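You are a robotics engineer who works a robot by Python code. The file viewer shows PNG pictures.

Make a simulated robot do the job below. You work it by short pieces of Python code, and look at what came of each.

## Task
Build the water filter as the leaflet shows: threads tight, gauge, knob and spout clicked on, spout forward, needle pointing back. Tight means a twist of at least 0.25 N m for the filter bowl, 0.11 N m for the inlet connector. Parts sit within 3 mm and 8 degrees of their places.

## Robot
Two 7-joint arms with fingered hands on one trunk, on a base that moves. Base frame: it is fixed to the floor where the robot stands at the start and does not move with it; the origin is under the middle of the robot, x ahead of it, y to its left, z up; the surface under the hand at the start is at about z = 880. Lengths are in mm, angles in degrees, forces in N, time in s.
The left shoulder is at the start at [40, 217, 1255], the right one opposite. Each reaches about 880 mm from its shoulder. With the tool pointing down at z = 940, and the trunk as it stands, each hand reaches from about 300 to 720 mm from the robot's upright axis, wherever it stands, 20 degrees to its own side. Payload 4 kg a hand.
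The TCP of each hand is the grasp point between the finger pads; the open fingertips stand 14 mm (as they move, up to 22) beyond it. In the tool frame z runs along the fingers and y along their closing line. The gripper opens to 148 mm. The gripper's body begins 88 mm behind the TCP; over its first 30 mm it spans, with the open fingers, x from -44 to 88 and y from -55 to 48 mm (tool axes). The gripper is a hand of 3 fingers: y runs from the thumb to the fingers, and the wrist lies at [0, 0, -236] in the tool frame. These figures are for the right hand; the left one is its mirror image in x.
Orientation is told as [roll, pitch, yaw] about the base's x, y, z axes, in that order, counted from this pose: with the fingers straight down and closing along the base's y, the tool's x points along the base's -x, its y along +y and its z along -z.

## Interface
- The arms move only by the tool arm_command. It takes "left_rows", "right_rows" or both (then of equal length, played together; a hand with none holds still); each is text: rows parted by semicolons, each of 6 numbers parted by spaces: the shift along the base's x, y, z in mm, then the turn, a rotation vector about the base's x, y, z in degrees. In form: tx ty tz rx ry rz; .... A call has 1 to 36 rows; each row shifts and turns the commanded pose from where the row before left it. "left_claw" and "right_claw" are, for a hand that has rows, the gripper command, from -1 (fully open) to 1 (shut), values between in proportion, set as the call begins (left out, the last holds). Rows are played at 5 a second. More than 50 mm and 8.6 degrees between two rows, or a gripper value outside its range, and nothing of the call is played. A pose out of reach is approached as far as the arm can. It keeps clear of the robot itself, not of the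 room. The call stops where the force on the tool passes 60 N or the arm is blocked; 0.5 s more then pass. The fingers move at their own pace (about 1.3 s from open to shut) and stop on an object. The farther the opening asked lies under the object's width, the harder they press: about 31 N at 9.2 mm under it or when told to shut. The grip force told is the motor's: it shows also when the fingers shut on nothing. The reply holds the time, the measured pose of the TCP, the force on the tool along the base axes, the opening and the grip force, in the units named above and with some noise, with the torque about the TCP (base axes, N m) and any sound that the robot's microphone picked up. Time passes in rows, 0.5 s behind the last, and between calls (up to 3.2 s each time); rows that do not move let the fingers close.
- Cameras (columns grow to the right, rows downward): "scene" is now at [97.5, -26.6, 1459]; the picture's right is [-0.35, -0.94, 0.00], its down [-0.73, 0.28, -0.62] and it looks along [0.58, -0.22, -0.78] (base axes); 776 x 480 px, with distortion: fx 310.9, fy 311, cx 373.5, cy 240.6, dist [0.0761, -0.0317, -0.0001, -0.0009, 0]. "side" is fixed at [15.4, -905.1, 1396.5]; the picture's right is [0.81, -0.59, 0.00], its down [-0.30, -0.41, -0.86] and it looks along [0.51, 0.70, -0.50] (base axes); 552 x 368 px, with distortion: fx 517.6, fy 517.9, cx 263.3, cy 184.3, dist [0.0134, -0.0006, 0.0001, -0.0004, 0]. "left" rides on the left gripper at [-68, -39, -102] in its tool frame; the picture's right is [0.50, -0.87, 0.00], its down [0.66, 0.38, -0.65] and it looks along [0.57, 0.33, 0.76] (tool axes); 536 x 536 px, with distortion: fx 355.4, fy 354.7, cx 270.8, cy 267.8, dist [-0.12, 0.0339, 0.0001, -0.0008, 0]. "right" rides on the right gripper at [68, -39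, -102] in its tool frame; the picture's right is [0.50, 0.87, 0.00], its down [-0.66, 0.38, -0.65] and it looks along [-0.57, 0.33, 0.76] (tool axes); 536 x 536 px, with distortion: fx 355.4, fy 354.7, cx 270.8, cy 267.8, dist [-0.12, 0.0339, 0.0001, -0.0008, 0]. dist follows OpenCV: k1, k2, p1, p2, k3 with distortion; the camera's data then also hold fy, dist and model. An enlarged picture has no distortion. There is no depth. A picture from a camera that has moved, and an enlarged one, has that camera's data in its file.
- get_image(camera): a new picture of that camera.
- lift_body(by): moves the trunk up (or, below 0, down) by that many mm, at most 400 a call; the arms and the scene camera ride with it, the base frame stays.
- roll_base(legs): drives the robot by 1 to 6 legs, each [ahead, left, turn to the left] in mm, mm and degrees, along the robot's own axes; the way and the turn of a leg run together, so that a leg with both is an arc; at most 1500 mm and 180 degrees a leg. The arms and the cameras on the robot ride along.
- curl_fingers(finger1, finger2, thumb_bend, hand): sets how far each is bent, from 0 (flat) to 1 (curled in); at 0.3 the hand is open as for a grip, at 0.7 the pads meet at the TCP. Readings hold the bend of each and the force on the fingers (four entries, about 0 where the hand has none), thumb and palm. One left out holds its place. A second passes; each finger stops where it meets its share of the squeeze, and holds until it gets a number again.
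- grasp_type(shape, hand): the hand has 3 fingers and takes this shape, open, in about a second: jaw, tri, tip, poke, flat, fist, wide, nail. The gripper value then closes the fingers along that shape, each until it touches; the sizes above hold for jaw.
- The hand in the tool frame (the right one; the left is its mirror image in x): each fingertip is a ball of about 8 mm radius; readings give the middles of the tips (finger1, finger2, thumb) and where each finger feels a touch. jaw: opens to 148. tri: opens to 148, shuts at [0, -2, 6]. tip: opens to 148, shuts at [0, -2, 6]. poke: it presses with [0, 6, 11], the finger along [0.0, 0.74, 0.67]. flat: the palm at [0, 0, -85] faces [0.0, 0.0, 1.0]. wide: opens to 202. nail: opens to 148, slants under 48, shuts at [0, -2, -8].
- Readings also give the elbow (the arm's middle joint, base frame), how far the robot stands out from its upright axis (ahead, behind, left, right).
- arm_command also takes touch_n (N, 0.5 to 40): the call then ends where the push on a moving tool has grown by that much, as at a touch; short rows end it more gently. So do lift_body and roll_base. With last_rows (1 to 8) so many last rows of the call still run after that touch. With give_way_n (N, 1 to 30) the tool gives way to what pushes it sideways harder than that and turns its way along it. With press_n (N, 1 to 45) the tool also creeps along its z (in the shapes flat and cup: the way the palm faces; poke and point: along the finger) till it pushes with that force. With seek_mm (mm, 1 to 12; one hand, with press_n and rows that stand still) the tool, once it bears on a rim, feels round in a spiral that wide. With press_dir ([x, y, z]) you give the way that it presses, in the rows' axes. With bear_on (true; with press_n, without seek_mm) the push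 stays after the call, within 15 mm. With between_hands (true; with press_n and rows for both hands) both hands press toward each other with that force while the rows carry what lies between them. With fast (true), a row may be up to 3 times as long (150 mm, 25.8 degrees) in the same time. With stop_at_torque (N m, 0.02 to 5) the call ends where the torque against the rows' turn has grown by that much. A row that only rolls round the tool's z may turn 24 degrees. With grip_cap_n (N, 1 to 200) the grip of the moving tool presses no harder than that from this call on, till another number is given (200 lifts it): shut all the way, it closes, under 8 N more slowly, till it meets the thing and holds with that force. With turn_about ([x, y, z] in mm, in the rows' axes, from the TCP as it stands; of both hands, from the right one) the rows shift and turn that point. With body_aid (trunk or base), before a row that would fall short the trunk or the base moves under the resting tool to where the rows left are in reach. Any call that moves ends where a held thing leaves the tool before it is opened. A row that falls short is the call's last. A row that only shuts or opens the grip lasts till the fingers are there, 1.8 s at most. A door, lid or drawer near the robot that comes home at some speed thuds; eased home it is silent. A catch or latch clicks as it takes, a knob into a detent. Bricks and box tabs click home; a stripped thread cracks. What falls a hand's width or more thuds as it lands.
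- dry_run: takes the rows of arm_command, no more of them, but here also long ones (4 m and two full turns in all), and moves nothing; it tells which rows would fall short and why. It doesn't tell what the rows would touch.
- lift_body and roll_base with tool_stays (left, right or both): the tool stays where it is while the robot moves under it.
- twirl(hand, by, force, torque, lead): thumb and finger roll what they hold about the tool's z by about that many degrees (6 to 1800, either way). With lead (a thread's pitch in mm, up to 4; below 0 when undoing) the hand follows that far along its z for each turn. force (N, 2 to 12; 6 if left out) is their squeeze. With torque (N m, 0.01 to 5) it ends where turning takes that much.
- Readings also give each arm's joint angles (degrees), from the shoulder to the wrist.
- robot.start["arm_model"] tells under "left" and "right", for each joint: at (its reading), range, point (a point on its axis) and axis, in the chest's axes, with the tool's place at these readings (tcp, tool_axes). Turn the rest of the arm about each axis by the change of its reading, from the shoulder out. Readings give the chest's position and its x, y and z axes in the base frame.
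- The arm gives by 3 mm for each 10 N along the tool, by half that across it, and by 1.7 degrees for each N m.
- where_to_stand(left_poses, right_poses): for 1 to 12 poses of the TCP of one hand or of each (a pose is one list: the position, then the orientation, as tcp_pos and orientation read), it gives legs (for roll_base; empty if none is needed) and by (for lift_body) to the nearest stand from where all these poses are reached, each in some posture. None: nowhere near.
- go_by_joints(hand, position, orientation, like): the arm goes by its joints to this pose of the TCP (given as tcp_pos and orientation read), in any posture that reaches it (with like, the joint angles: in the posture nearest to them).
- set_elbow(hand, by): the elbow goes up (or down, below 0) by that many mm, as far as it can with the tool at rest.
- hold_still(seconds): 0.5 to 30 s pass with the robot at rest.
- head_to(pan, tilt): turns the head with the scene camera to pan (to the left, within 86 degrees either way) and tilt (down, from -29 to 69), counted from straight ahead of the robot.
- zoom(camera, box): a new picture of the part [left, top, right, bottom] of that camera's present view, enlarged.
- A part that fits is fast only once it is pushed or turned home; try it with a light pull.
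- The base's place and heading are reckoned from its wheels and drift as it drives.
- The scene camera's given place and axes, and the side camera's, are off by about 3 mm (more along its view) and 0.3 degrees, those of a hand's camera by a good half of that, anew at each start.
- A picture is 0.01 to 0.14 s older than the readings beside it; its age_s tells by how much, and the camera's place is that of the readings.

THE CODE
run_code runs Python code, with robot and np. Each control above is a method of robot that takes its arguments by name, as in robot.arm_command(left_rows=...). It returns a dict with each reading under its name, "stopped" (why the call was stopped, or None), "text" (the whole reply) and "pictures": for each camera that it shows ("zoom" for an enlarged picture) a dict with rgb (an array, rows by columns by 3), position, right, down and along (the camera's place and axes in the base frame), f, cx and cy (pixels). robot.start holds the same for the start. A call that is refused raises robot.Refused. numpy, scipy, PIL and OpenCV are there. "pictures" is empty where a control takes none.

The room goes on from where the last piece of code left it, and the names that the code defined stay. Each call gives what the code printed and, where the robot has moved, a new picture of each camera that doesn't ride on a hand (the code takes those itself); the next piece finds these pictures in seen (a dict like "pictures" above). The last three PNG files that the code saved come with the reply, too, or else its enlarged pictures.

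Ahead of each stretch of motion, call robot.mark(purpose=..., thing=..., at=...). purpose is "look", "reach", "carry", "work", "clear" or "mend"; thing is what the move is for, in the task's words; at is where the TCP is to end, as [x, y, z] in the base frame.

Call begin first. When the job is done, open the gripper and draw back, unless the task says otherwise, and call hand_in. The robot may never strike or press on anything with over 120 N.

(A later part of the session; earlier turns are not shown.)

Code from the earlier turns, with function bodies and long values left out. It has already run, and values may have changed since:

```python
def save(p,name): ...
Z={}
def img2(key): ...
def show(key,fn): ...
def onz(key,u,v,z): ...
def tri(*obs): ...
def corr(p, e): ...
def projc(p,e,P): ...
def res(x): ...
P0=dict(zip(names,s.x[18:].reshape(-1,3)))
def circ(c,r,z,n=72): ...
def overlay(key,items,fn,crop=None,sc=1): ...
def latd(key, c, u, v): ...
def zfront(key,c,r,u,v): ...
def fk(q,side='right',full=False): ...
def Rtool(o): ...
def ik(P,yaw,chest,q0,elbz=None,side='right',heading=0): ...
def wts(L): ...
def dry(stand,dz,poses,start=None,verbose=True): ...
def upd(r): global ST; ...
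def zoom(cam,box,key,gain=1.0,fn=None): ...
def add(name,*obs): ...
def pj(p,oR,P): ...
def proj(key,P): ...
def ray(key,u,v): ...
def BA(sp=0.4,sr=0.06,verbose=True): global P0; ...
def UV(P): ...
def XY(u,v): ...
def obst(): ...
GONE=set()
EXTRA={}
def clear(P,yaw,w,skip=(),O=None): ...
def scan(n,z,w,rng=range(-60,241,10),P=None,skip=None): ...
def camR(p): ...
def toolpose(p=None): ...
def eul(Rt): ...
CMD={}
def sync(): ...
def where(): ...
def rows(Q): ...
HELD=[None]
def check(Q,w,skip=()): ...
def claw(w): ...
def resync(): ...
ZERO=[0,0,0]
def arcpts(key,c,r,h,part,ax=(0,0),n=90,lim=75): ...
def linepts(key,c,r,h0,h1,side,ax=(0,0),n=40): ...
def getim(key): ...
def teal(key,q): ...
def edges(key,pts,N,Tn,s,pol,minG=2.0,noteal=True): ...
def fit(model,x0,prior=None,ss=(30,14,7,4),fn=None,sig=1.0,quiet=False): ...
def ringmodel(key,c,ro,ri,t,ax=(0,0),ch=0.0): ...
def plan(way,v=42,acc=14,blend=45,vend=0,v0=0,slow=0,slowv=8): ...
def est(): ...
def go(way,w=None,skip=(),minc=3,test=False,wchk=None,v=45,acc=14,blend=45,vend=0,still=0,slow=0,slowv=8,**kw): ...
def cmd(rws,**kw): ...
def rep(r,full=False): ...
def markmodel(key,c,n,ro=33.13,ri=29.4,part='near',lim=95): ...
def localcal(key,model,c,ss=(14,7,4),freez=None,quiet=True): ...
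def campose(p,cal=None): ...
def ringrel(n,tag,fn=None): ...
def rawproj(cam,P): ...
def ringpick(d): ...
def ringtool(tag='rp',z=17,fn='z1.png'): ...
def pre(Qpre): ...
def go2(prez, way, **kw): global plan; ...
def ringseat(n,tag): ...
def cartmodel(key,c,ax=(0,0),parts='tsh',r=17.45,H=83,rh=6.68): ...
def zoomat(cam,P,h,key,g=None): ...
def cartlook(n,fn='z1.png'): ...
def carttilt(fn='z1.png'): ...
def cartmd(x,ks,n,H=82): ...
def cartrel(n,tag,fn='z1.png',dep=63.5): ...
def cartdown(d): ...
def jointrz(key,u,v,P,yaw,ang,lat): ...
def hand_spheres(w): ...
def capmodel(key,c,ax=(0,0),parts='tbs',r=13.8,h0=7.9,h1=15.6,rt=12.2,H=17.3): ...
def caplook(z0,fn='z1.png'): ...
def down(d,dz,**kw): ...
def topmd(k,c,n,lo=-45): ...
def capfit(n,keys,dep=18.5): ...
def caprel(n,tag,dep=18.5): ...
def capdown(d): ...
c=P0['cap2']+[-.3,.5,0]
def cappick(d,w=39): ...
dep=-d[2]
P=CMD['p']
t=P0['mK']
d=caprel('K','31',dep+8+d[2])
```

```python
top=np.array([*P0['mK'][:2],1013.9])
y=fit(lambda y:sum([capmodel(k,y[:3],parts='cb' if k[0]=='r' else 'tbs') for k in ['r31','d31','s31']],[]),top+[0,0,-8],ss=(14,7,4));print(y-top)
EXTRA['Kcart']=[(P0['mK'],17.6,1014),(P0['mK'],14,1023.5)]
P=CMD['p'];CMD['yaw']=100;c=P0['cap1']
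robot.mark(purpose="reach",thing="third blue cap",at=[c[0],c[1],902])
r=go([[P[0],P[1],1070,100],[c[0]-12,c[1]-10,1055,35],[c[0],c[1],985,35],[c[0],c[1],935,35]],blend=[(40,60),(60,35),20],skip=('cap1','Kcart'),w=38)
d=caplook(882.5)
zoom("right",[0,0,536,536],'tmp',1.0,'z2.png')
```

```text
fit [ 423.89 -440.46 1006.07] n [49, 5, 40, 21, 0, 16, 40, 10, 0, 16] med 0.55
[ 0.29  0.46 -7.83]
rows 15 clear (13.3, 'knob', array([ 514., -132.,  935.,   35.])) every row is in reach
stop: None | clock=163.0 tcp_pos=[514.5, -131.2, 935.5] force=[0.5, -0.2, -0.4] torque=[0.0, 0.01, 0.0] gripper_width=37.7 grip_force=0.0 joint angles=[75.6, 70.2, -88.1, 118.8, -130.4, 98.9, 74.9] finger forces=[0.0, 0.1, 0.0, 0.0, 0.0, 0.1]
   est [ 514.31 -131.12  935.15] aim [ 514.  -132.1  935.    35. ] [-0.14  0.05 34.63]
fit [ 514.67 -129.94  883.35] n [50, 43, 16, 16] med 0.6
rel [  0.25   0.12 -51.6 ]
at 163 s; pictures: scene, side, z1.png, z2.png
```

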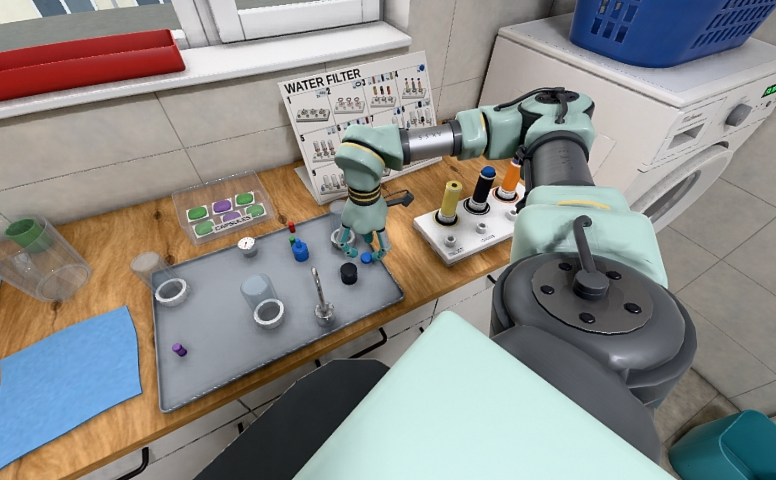

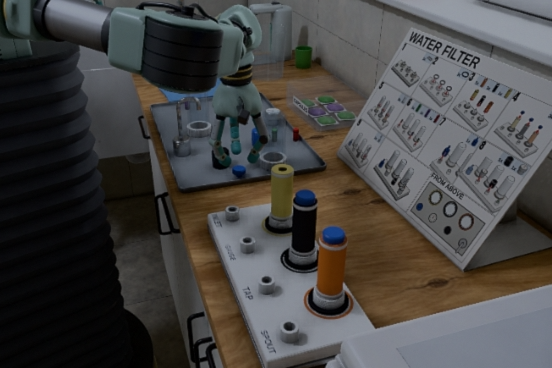

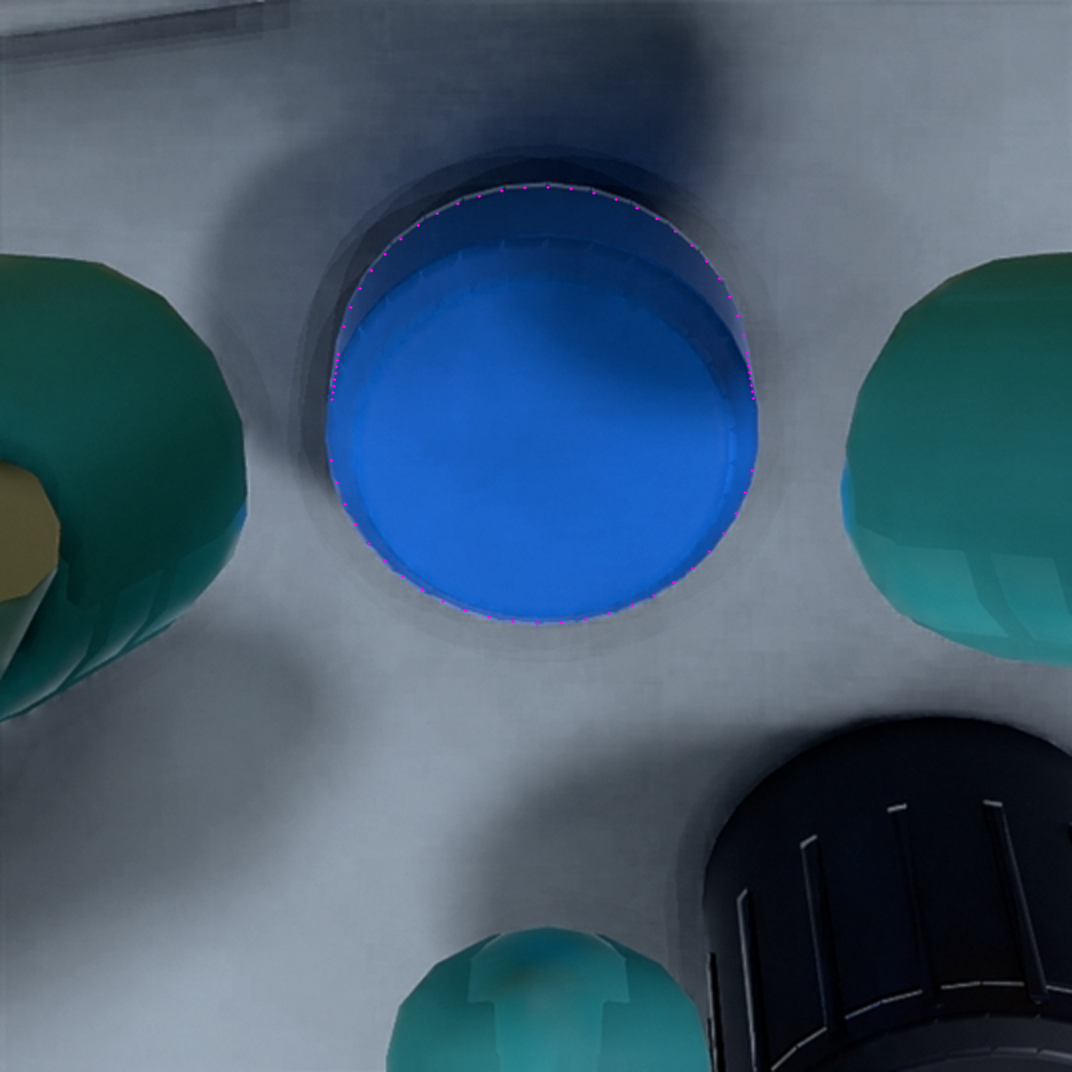

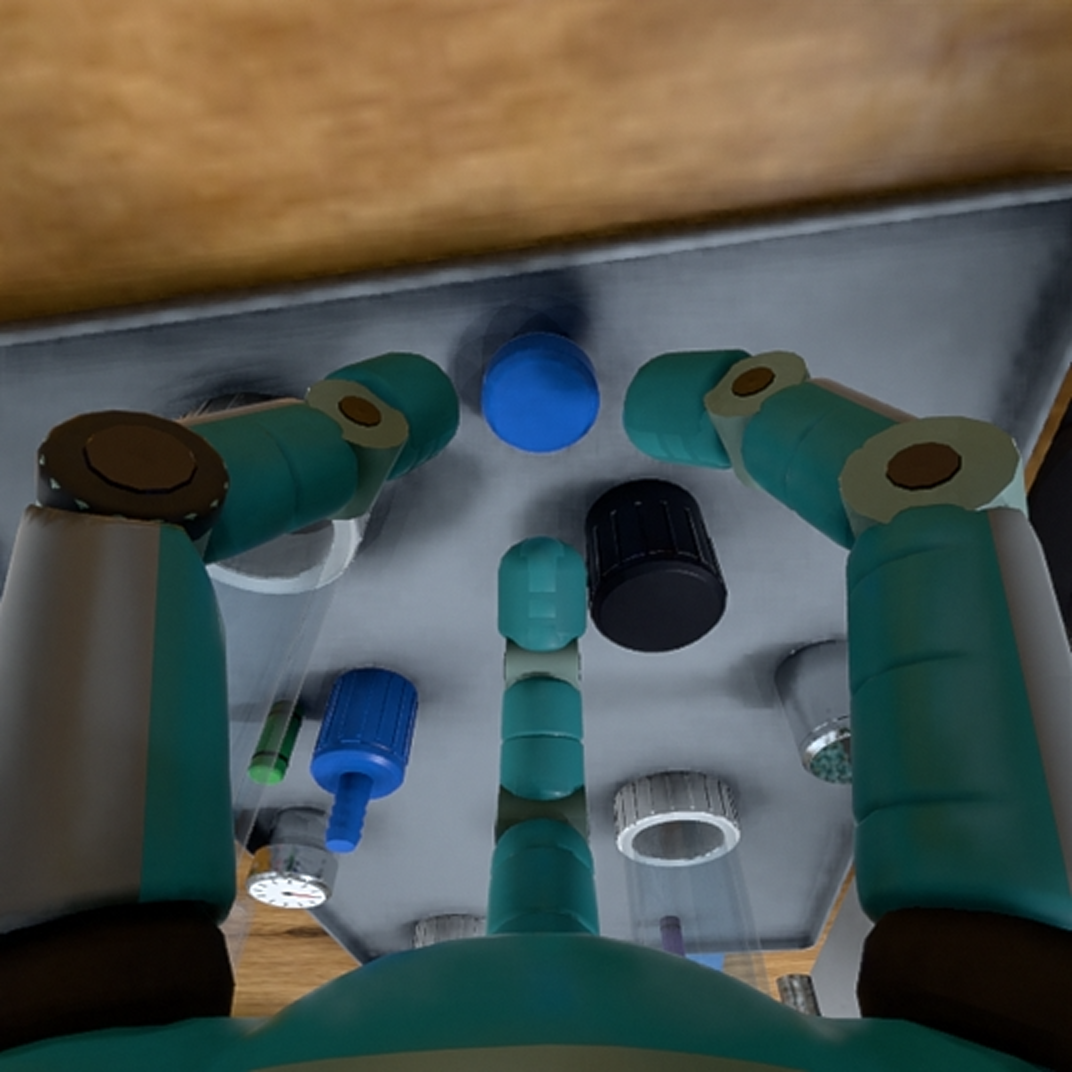

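```python
dz=d[2]+19.2
r=cmd([[d[0]/2,d[1]/2,dz/7]]*2+[[0,0,dz/7]]*5,touch_n=3)
assert not r['stopped']
d=caplook(CMD['p'][2]-19)
assert np.hypot(d[0],d[1])<3
r=cmd([[d[0]*.5,d[1]*.5,(d[2]+19.4)*.7]]+[ZERO]*4,right_claw=1,grip_cap_n=10)
d=caplook(CMD['p'][2]-19);assert 20<r['right_gripper_width']<27 and r['right_grip_force']>6
dep=-d[2]
GONE.add('cap1');HELD[0]=(14,dep+1);P=CMD['p'];t=P0['mY'];CMD['yaw']=35
robot.mark(purpose="carry",thing="third blue cap",at=[t[0],t[1],1029])
r=go([[P[0],P[1],1050,35],[t[0],t[1],1078,35],[t[0],t[1],1018.5+dep,35]],slow=1,blend=[(70,70),(70,35)],skip=('rim','Ycart'),minc=4)
d=caprel('Y','32',dep)
```

```text
stop: None | clock=165.0 tcp_pos=[515.3, -131.9, 903.8] force=[0.7, -0.4, -0.2] torque=[-0.03, -0.03, 0.02] gripper_width=37.7 grip_force=0.1 joint angles=[71.3, 69.1, -88.7, 116.7, -131.9, 94.3, 76.5] finger forces=[0.0, 0.1, 0.1, 0.0, 0.1, 0.0]
   at [ 514.94 -131.59  903.51] [-0.21  0.04 34.58]
fit [ 513.99 -129.87  883.34] n [46, 45, 13, 13] med 0.82
rel [ -0.59   1.4  -19.88]
stop: None | clock=167.0 tcp_pos=[514.5, -131.0, 902.6] force=[0.0, -0.1, -0.2] torque=[0.04, 0.01, 0.02] gripper_width=22.6 grip_force=9.5 joint angles=[71.2, 69.1, -88.7, 117.0, -132.0, 94.3, 76.8] finger forces=[8.8, 8.9, 0.1, 0.0, 8.3, 0.0]
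   extra: {'right_mean force': [0.03, 0.04, 0.12], 'right_touch': [[12.1, 7.6, 6.3], [-12.6, 7.1, 5.4], [-0.1, -13.9, 5.8]]}
   at [ 514.4  -131.22  903.17] [-0.19  0.11 34.54]
fit [ 514.81 -130.29  884.81] n [38, 26, 2, 3] med 0.73
rel [  0.51   1.15 -18.93]
rows 13 clear (4.7, 'knob', array([ 514., -131.,  904.,   35.])) every row is in reach
stop: None | clock=170.4 tcp_pos=[454.9, -352.0, 1037.4] force=[-0.8, 0.2, -0.9] torque=[0.0, 0.0, 0.0] gripper_width=23.3 grip_force=10.1 joint angles=[89.1, 93.2, -84.9, 99.7, -127.8, 115.3, 24.1] finger forces=[8.3, 9.2, 0.0, 0.0, 9.3, 0.0]
   extra: {'right_touch': [[11.4, 7.2, 5.7], [-13.0, 5.9, 6.1], [-1.1, -13.6, 6.0]]}
   est [ 453.39 -351.71 1037.62] aim [ 453.24 -350.92 1037.43   35.  ] [-0.16  0.13 34.54]
r32 [-1.16  1.25  2.34] d32 [0.7  1.26 0.  ] s32 [-0.05  0.67  0.  ] fit [ 454.1  -352.65 1017.24] n [37, 25] med 0.51
hand only [ 0.86 -1.73  3.34]
fit [ 454.01 -352.96 1017.81] n [28, 25, 36, 10, 0, 1, 3, 23, 1, 7] med 0.51
offset [ 0.77 -2.04  3.91]
at 170 s; pictures: scene, side, z1.png, z2.png, z3.png
```

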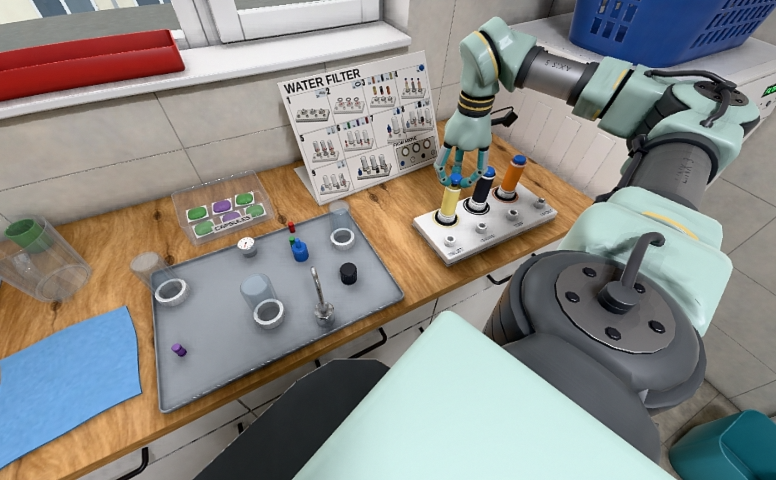

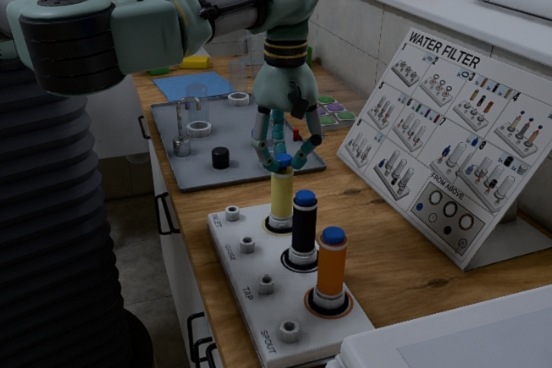

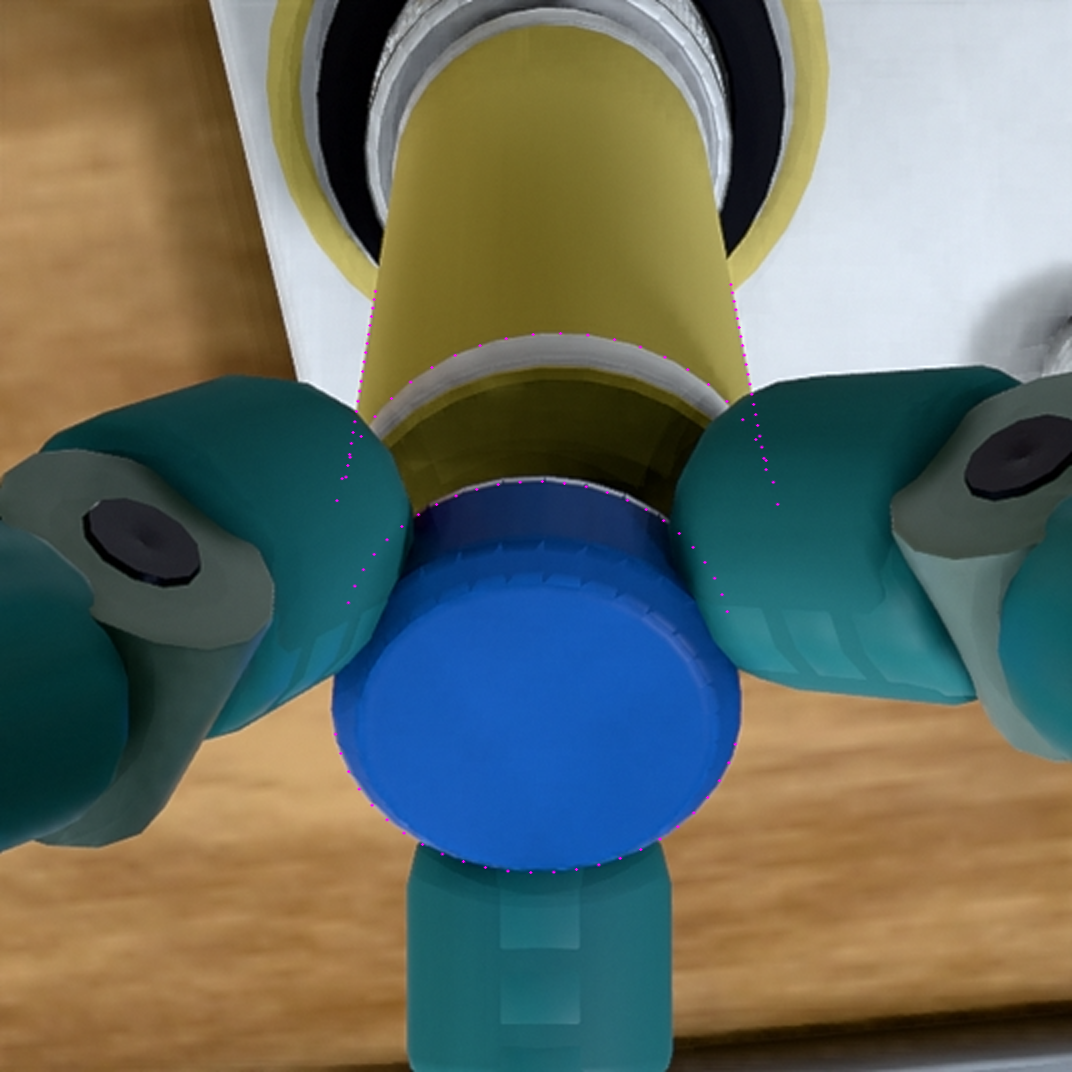

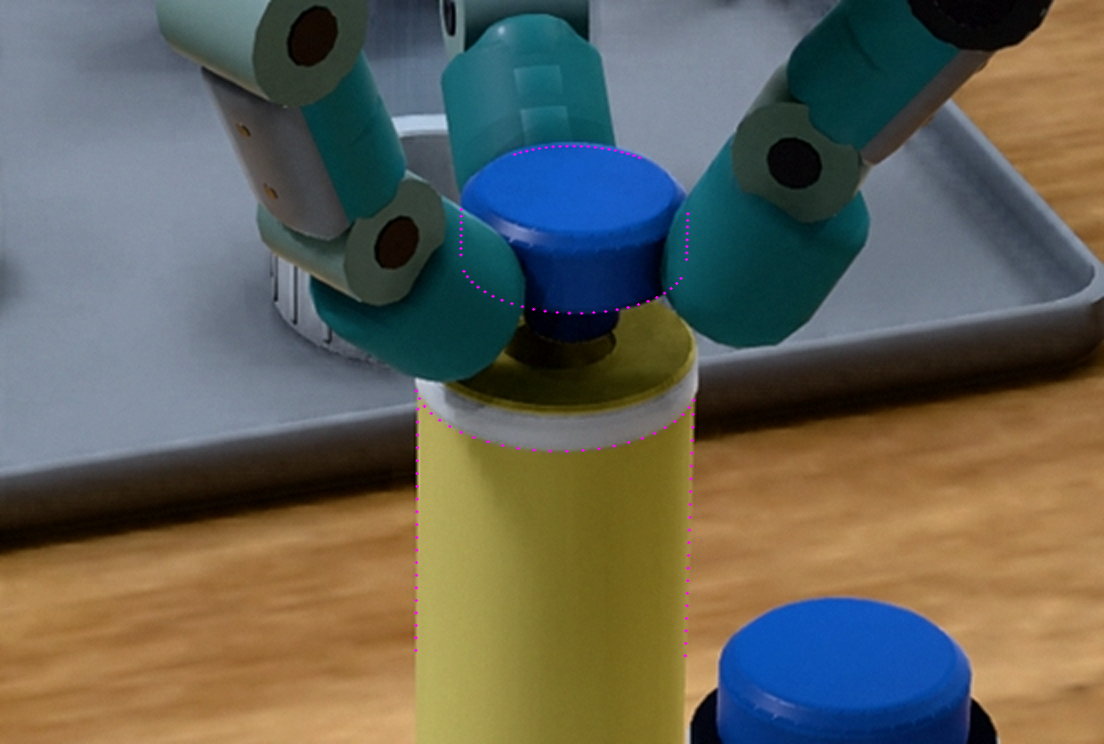

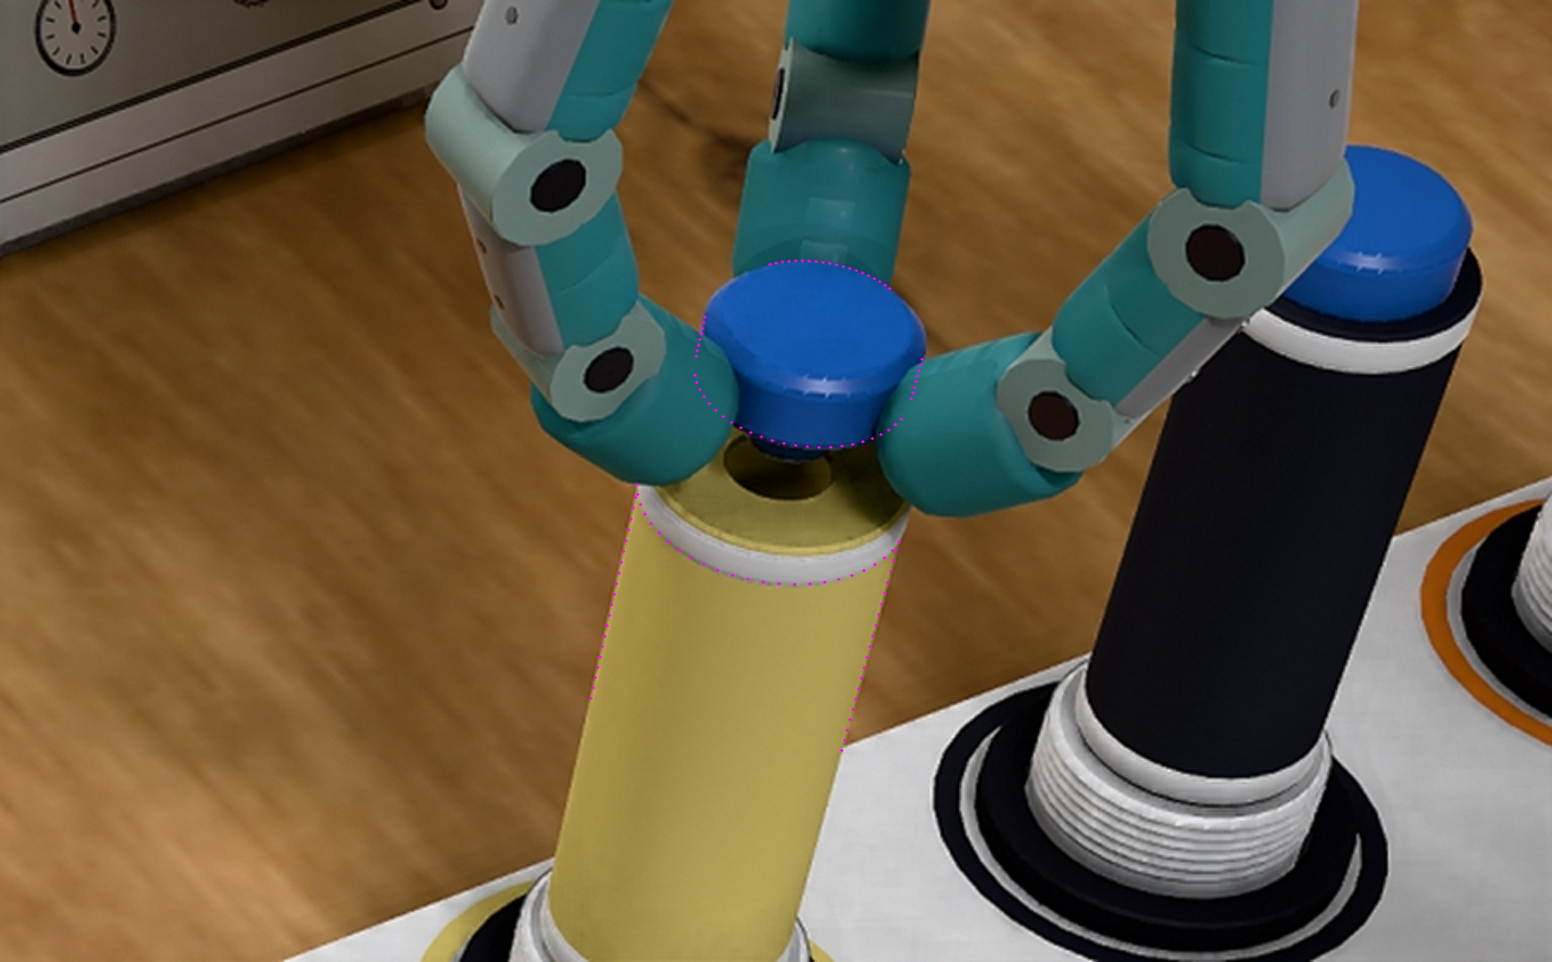

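```python
r=capdown(np.array([.8,-1.8,3.7]))
d=caprel('Y','33',dep)
assert d[2]<-1.8 and np.hypot(d[0],d[1])<1.4
robot.mark(purpose="clear",thing="third blue cap",at=list(CMD['p']))
r=cmd([ZERO],right_claw=claw(70));HELD[0]=None
d=caprel('Y','34',dep+8+d[2])
EXTRA['Ycart']=[(P0['mY'],17.6,1014),(P0['mY'],14,1023.5)]
for n in ['bowl1','bowl2','bowl3']: scan(n,980,70,range(-20,200,10))
```

```text
stop: stopped in row 8 (right hand): the force on the tool changed by as much as was asked; the commanded pose now lies on the row's line, as far along as the tool got | clock=172.6 tcp_pos=[453.0, -348.6, 1028.5] force=[0.5, 0.1, 0.4] torque=[-0.01, -0.01, 0.02] gripper_width=23.7 grip_force=10.0 joint angles=[88.1, 93.5, -85.6, 100.6, -126.8, 113.1, 26.0] finger forces=[8.9, 9.0, 0.0, 0.1, 9.8, 0.0]
   extra: {'right_touch': [[10.1, 5.9, 6.0], [-12.9, 6.6, 6.4], [-1.1, -14.6, 5.8]], 'stopped in row 8 (right hand)': "the force on the tool changed by as much as was asked; the commanded pose now lies on the row's line, as far along as the tool got"}
   at [ 452.57 -349.05 1028.56] [-0.15  0.07 34.61]
r33 [0.1  1.12 1.6 ] d33 [0.94 2.   0.  ] s33 [-0.14  1.05  0.  ] fit [ 453.36 -349.9  1008.63] n [32, 24] med 0.68
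hand only [ 0.12  1.02 -5.27]
fit [ 453.29 -350.26 1009.27] n [28, 24, 40, 23, 0, 0, 6, 25, 0, 7] med 1.1
offset [ 0.05  0.66 -4.63]
stop: None | clock=174.0 tcp_pos=[452.9, -348.3, 1028.2] force=[1.1, -0.1, 0.6] torque=[0.02, -0.01, 0.02] gripper_width=69.7 grip_force=0.1 joint angles=[88.1, 93.5, -85.6, 100.6, -126.7, 112.9, 26.1] finger forces=[0.0, 0.0, 0.0, 0.0, 0.0, 0.1]
   extra: {'right_mean force': [0.01, 0.0, 0.02]}
   at [ 452.52 -348.79 1028.28] [-0.17  0.02 34.6 ]
r34 [0.18 0.63 1.24] d34 [0.75 1.26 0.  ] s34 [-0.12  0.53  0.  ] fit [ 453.21 -350.52 1005.47] n [50, 50] med 0.69
hand only [-0.03  0.4  -8.43]
fit [ 453.18 -350.61 1005.7 ] n [50, 50, 40, 50, 16, 16, 40, 50, 16, 16] med 0.97
offset [-0.06  0.31 -8.2 ]
bowl1 -20:65knb -10:64knb 0:64knb 10:64con 20:58con 30:55con 40:53con 50:54con 60:58con 70:62con 80:68con 90:68knb 100:65knb 110:64knb 120:64knb 130:64con 140:60con 150:57con 160:56con 170:56con 180:59con 190:63con
bowl2 -20:24spB -10:29spB 0:38spB 10:48spB 20:59spB 30:59spB 40:50spB 50:41spB 60:34spB 70:29spB 80:26spB 90:24spB 100:24spB 110:30spB 120:38spB 130:48spB 140:58spB 150:60spB 160:50spB 170:41spB 180:34spB 190:29spB
bowl3 -20:73rim -10:73rim 0:72rim 10:72rim 20:72rim 30:72rim 40:72rim 50:72rim 60:72rim 70:72rim 80:72rim 90:72rim 100:73rim 110:73rim 120:72rim 130:72rim 140:72rim 150:72rim 160:72rim 170:72rim 180:72rim 190:72rim
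at 174 s; pictures: scene, side, z1.png, z2.png, z3.png
```

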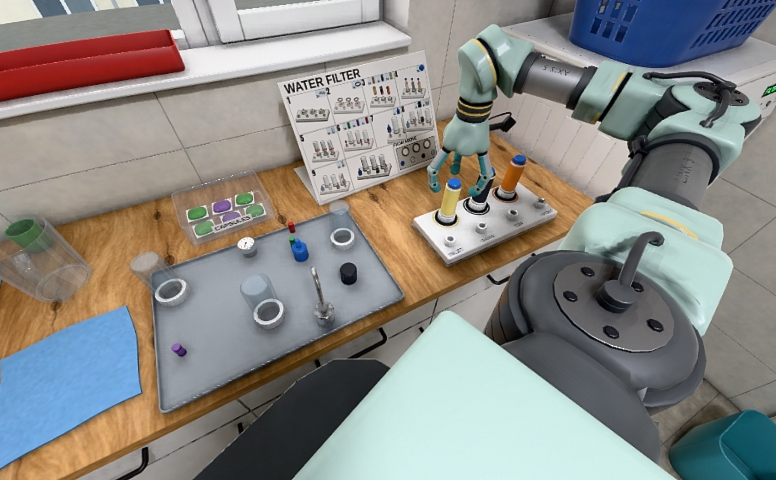

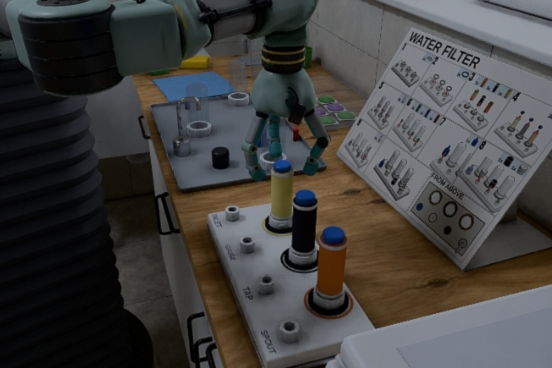

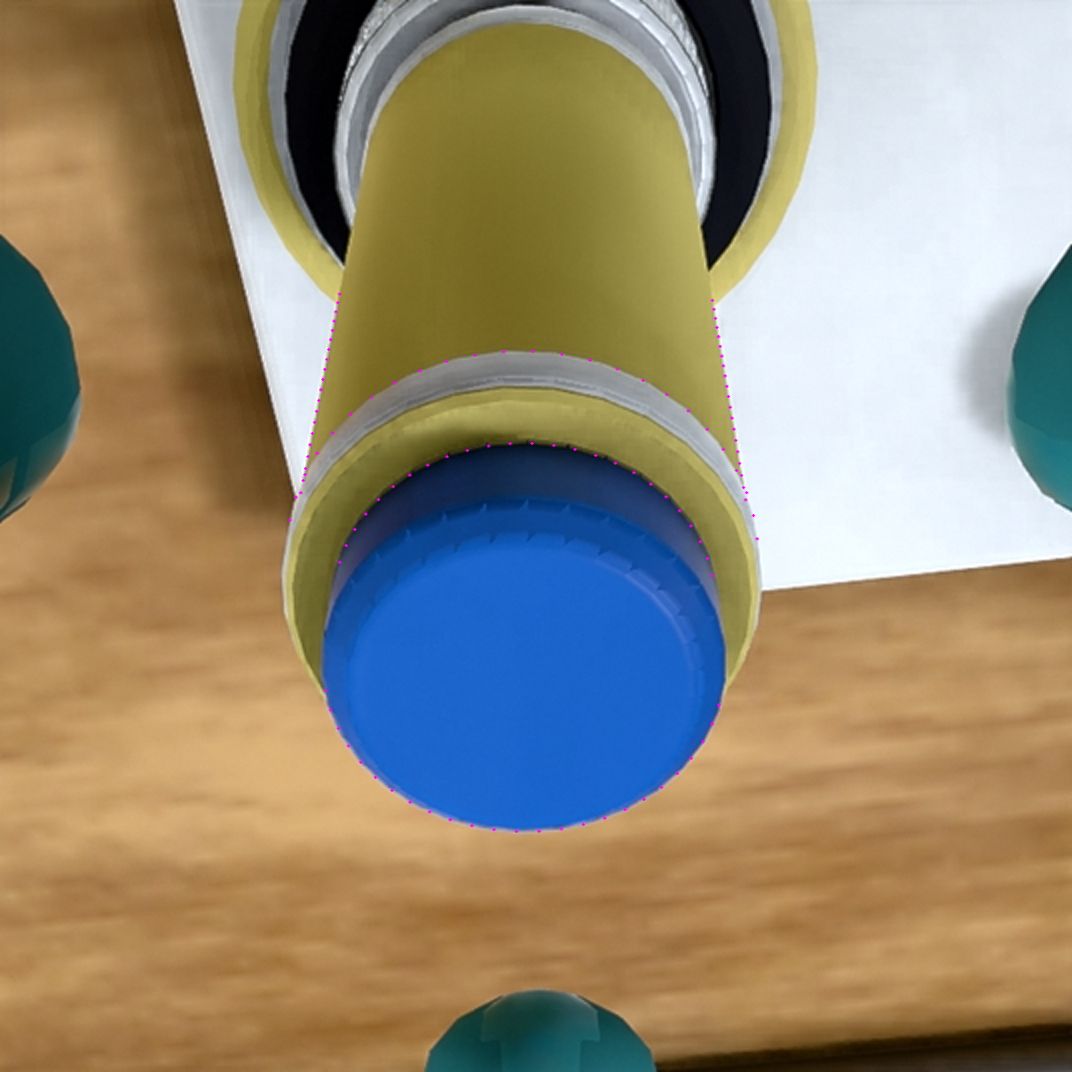

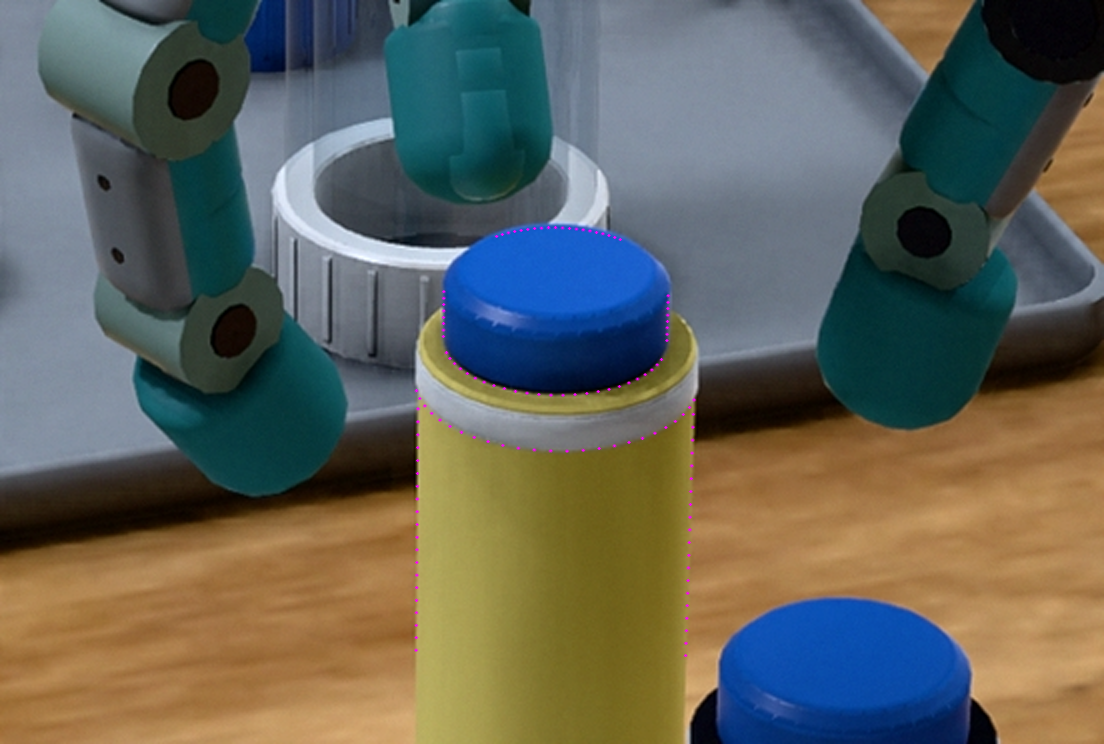

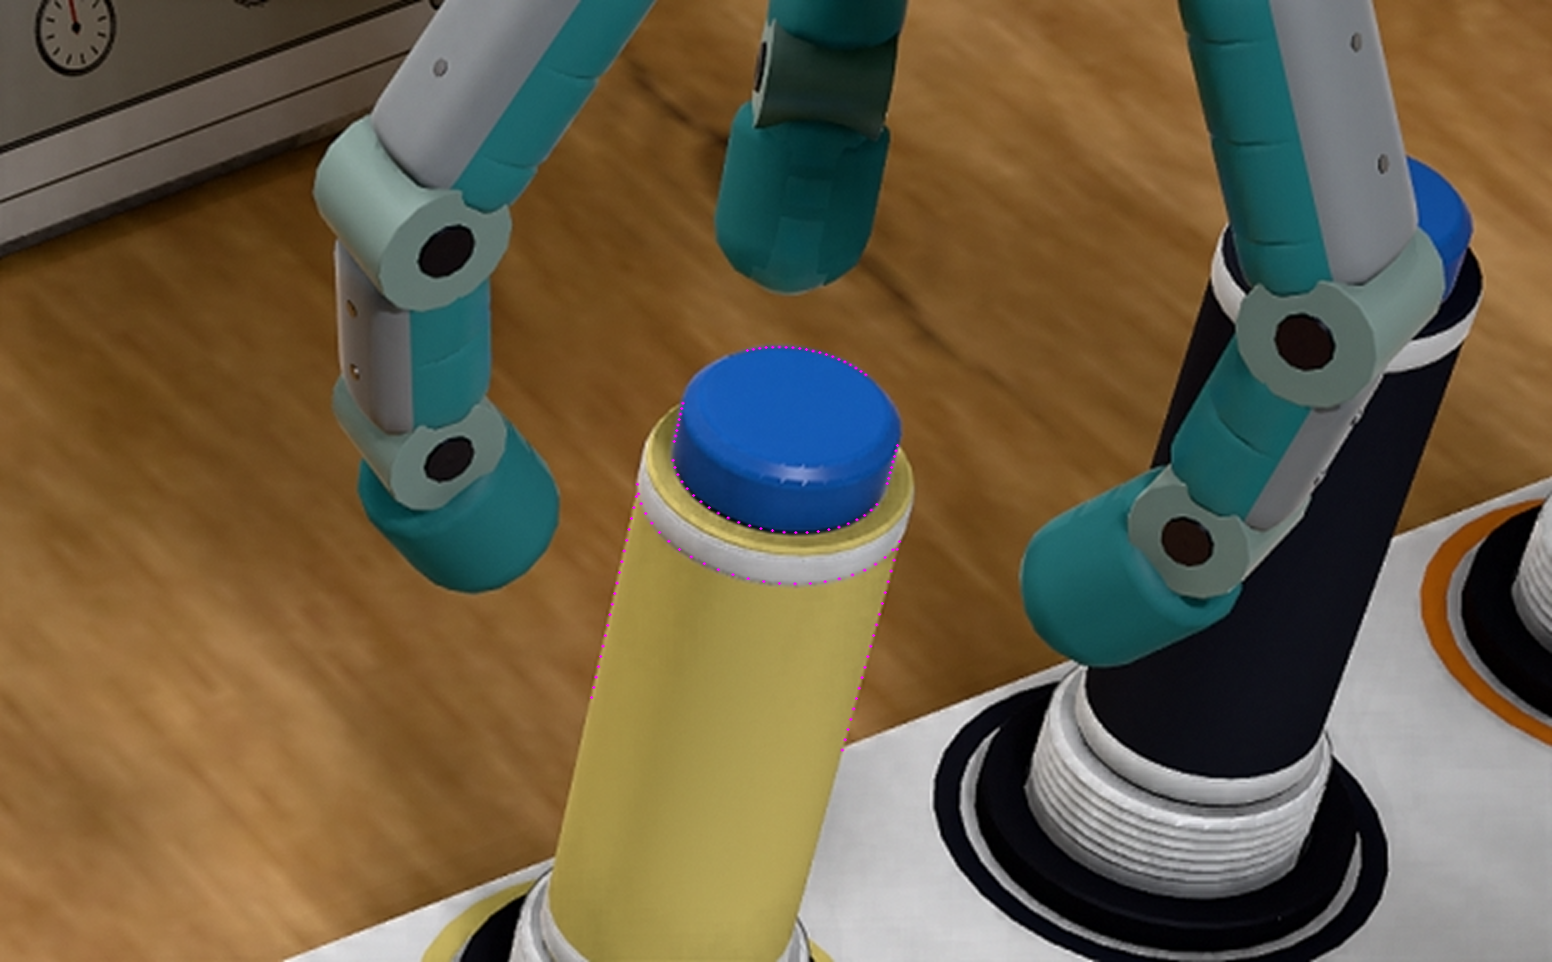

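```python
import inspect
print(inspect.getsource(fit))
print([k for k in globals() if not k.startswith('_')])
print(list(Z.keys()))
zoom('scene',[0,0,776,480],'sAll',1.0,'z1.png')
zoom('side',[0,0,552,368],'dAll',1.0,'z2.png')
```

```text
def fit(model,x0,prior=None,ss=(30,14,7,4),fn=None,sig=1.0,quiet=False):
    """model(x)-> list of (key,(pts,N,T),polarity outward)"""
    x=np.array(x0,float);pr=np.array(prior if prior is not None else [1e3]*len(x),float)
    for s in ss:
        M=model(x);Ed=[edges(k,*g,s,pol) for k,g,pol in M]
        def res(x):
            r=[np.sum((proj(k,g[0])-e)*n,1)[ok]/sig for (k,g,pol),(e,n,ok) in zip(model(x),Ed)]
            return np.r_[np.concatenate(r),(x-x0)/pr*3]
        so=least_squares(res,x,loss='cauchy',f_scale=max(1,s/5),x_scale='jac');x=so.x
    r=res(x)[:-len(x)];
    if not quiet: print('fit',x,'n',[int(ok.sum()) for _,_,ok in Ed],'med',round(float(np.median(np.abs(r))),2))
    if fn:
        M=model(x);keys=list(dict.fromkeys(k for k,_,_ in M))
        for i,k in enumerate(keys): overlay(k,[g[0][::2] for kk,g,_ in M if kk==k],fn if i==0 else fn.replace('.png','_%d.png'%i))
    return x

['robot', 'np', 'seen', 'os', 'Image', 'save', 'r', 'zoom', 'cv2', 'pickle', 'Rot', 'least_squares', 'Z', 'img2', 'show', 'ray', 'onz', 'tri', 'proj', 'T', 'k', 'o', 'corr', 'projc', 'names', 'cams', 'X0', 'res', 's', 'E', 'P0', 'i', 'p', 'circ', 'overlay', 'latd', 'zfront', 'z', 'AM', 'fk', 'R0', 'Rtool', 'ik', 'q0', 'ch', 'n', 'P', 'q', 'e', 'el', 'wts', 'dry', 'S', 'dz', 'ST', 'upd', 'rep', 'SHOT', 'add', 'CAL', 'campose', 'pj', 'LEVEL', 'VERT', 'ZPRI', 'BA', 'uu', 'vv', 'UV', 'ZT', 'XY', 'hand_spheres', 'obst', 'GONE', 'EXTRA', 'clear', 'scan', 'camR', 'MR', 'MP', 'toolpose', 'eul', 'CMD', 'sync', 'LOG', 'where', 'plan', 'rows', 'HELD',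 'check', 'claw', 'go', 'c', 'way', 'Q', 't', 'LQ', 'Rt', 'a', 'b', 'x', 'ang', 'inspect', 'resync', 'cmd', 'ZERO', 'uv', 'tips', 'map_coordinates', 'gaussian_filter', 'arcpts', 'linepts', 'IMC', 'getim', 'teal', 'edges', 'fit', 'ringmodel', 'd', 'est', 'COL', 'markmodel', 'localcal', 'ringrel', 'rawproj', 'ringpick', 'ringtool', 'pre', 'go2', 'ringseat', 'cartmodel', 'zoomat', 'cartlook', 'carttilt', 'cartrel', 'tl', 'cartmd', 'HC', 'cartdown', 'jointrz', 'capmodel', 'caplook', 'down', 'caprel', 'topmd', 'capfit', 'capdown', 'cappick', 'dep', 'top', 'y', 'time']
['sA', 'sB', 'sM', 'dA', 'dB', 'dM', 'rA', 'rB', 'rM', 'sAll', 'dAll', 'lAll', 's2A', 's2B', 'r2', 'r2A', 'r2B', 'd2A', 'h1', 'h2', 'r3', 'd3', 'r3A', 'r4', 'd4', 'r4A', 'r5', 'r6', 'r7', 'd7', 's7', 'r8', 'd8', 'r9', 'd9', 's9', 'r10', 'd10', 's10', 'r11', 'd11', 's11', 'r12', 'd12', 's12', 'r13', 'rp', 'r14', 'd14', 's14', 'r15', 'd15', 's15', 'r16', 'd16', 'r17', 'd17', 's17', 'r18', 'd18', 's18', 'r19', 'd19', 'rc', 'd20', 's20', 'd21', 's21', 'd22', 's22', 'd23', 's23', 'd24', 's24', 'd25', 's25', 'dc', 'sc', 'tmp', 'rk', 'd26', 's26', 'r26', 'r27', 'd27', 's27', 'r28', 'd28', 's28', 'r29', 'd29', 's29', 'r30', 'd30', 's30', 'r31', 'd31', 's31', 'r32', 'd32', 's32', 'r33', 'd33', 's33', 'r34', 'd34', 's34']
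at 174 s; pictures: z1.png, z2.png
```

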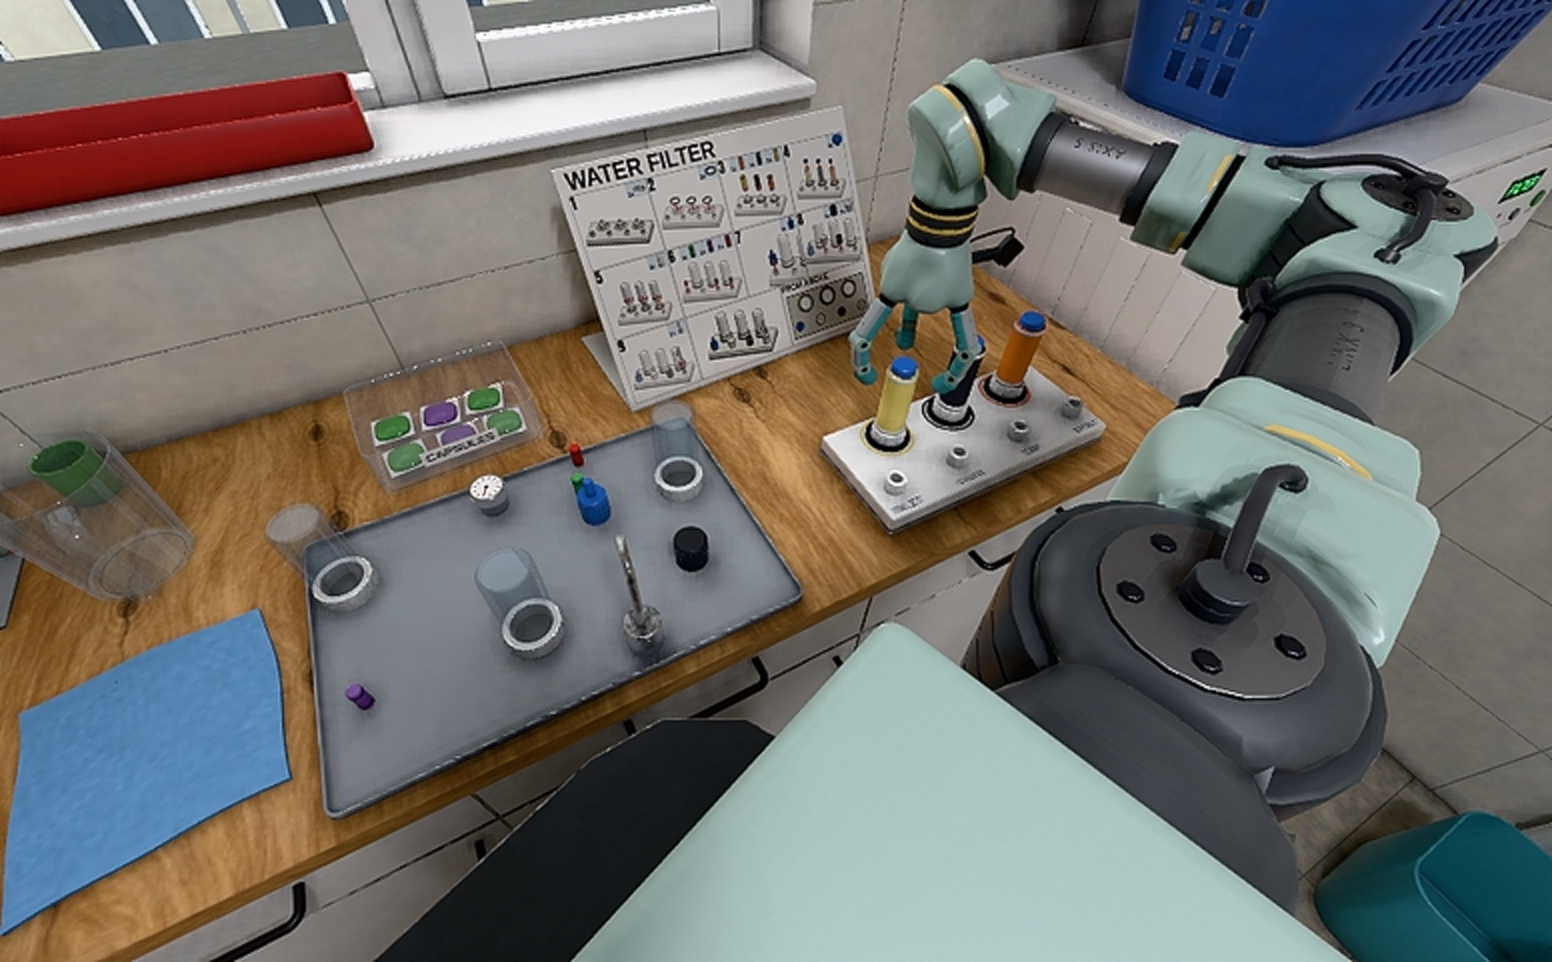

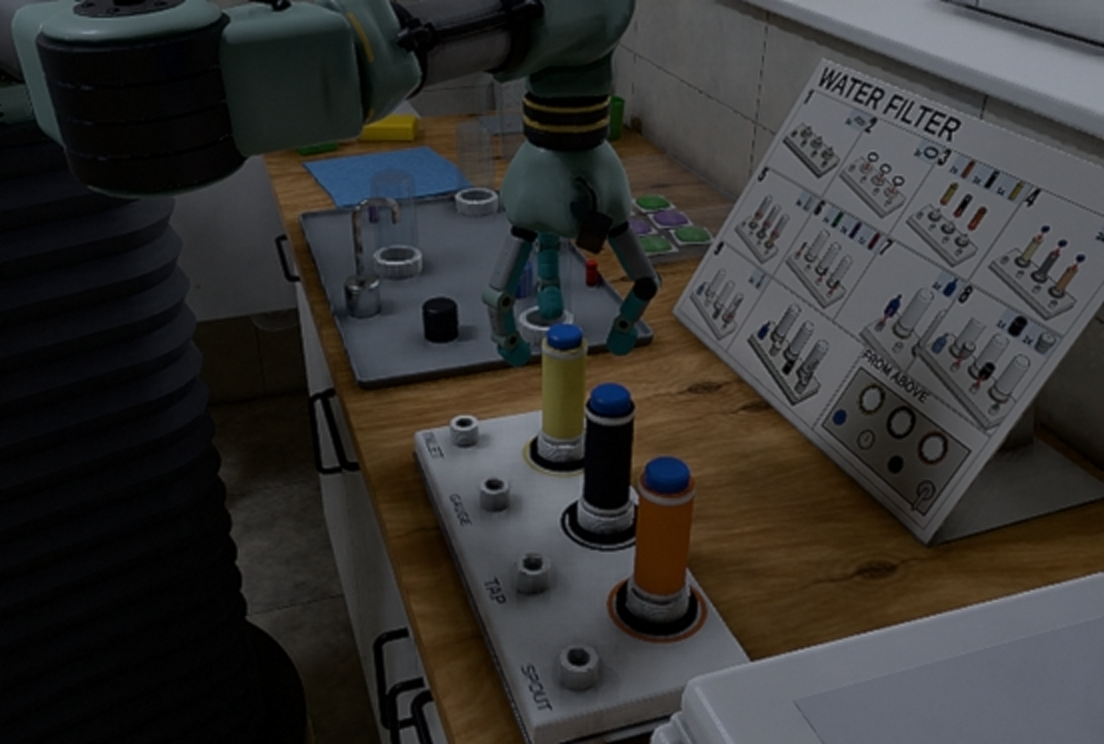

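```python
zoom('side',[335,85,435,185],'tmp',1.8,'z1.png')
zoomat('side',P0['mO']+[0,0,10],30,'tmp2');show('tmp2','z2.png')
zoomat('side',P0['bowl2']+[0,0,35],45,'tmp3');show('tmp3','z3.png')
```

```text
at 174 s; pictures: z1.png, z2.png, z3.png
```

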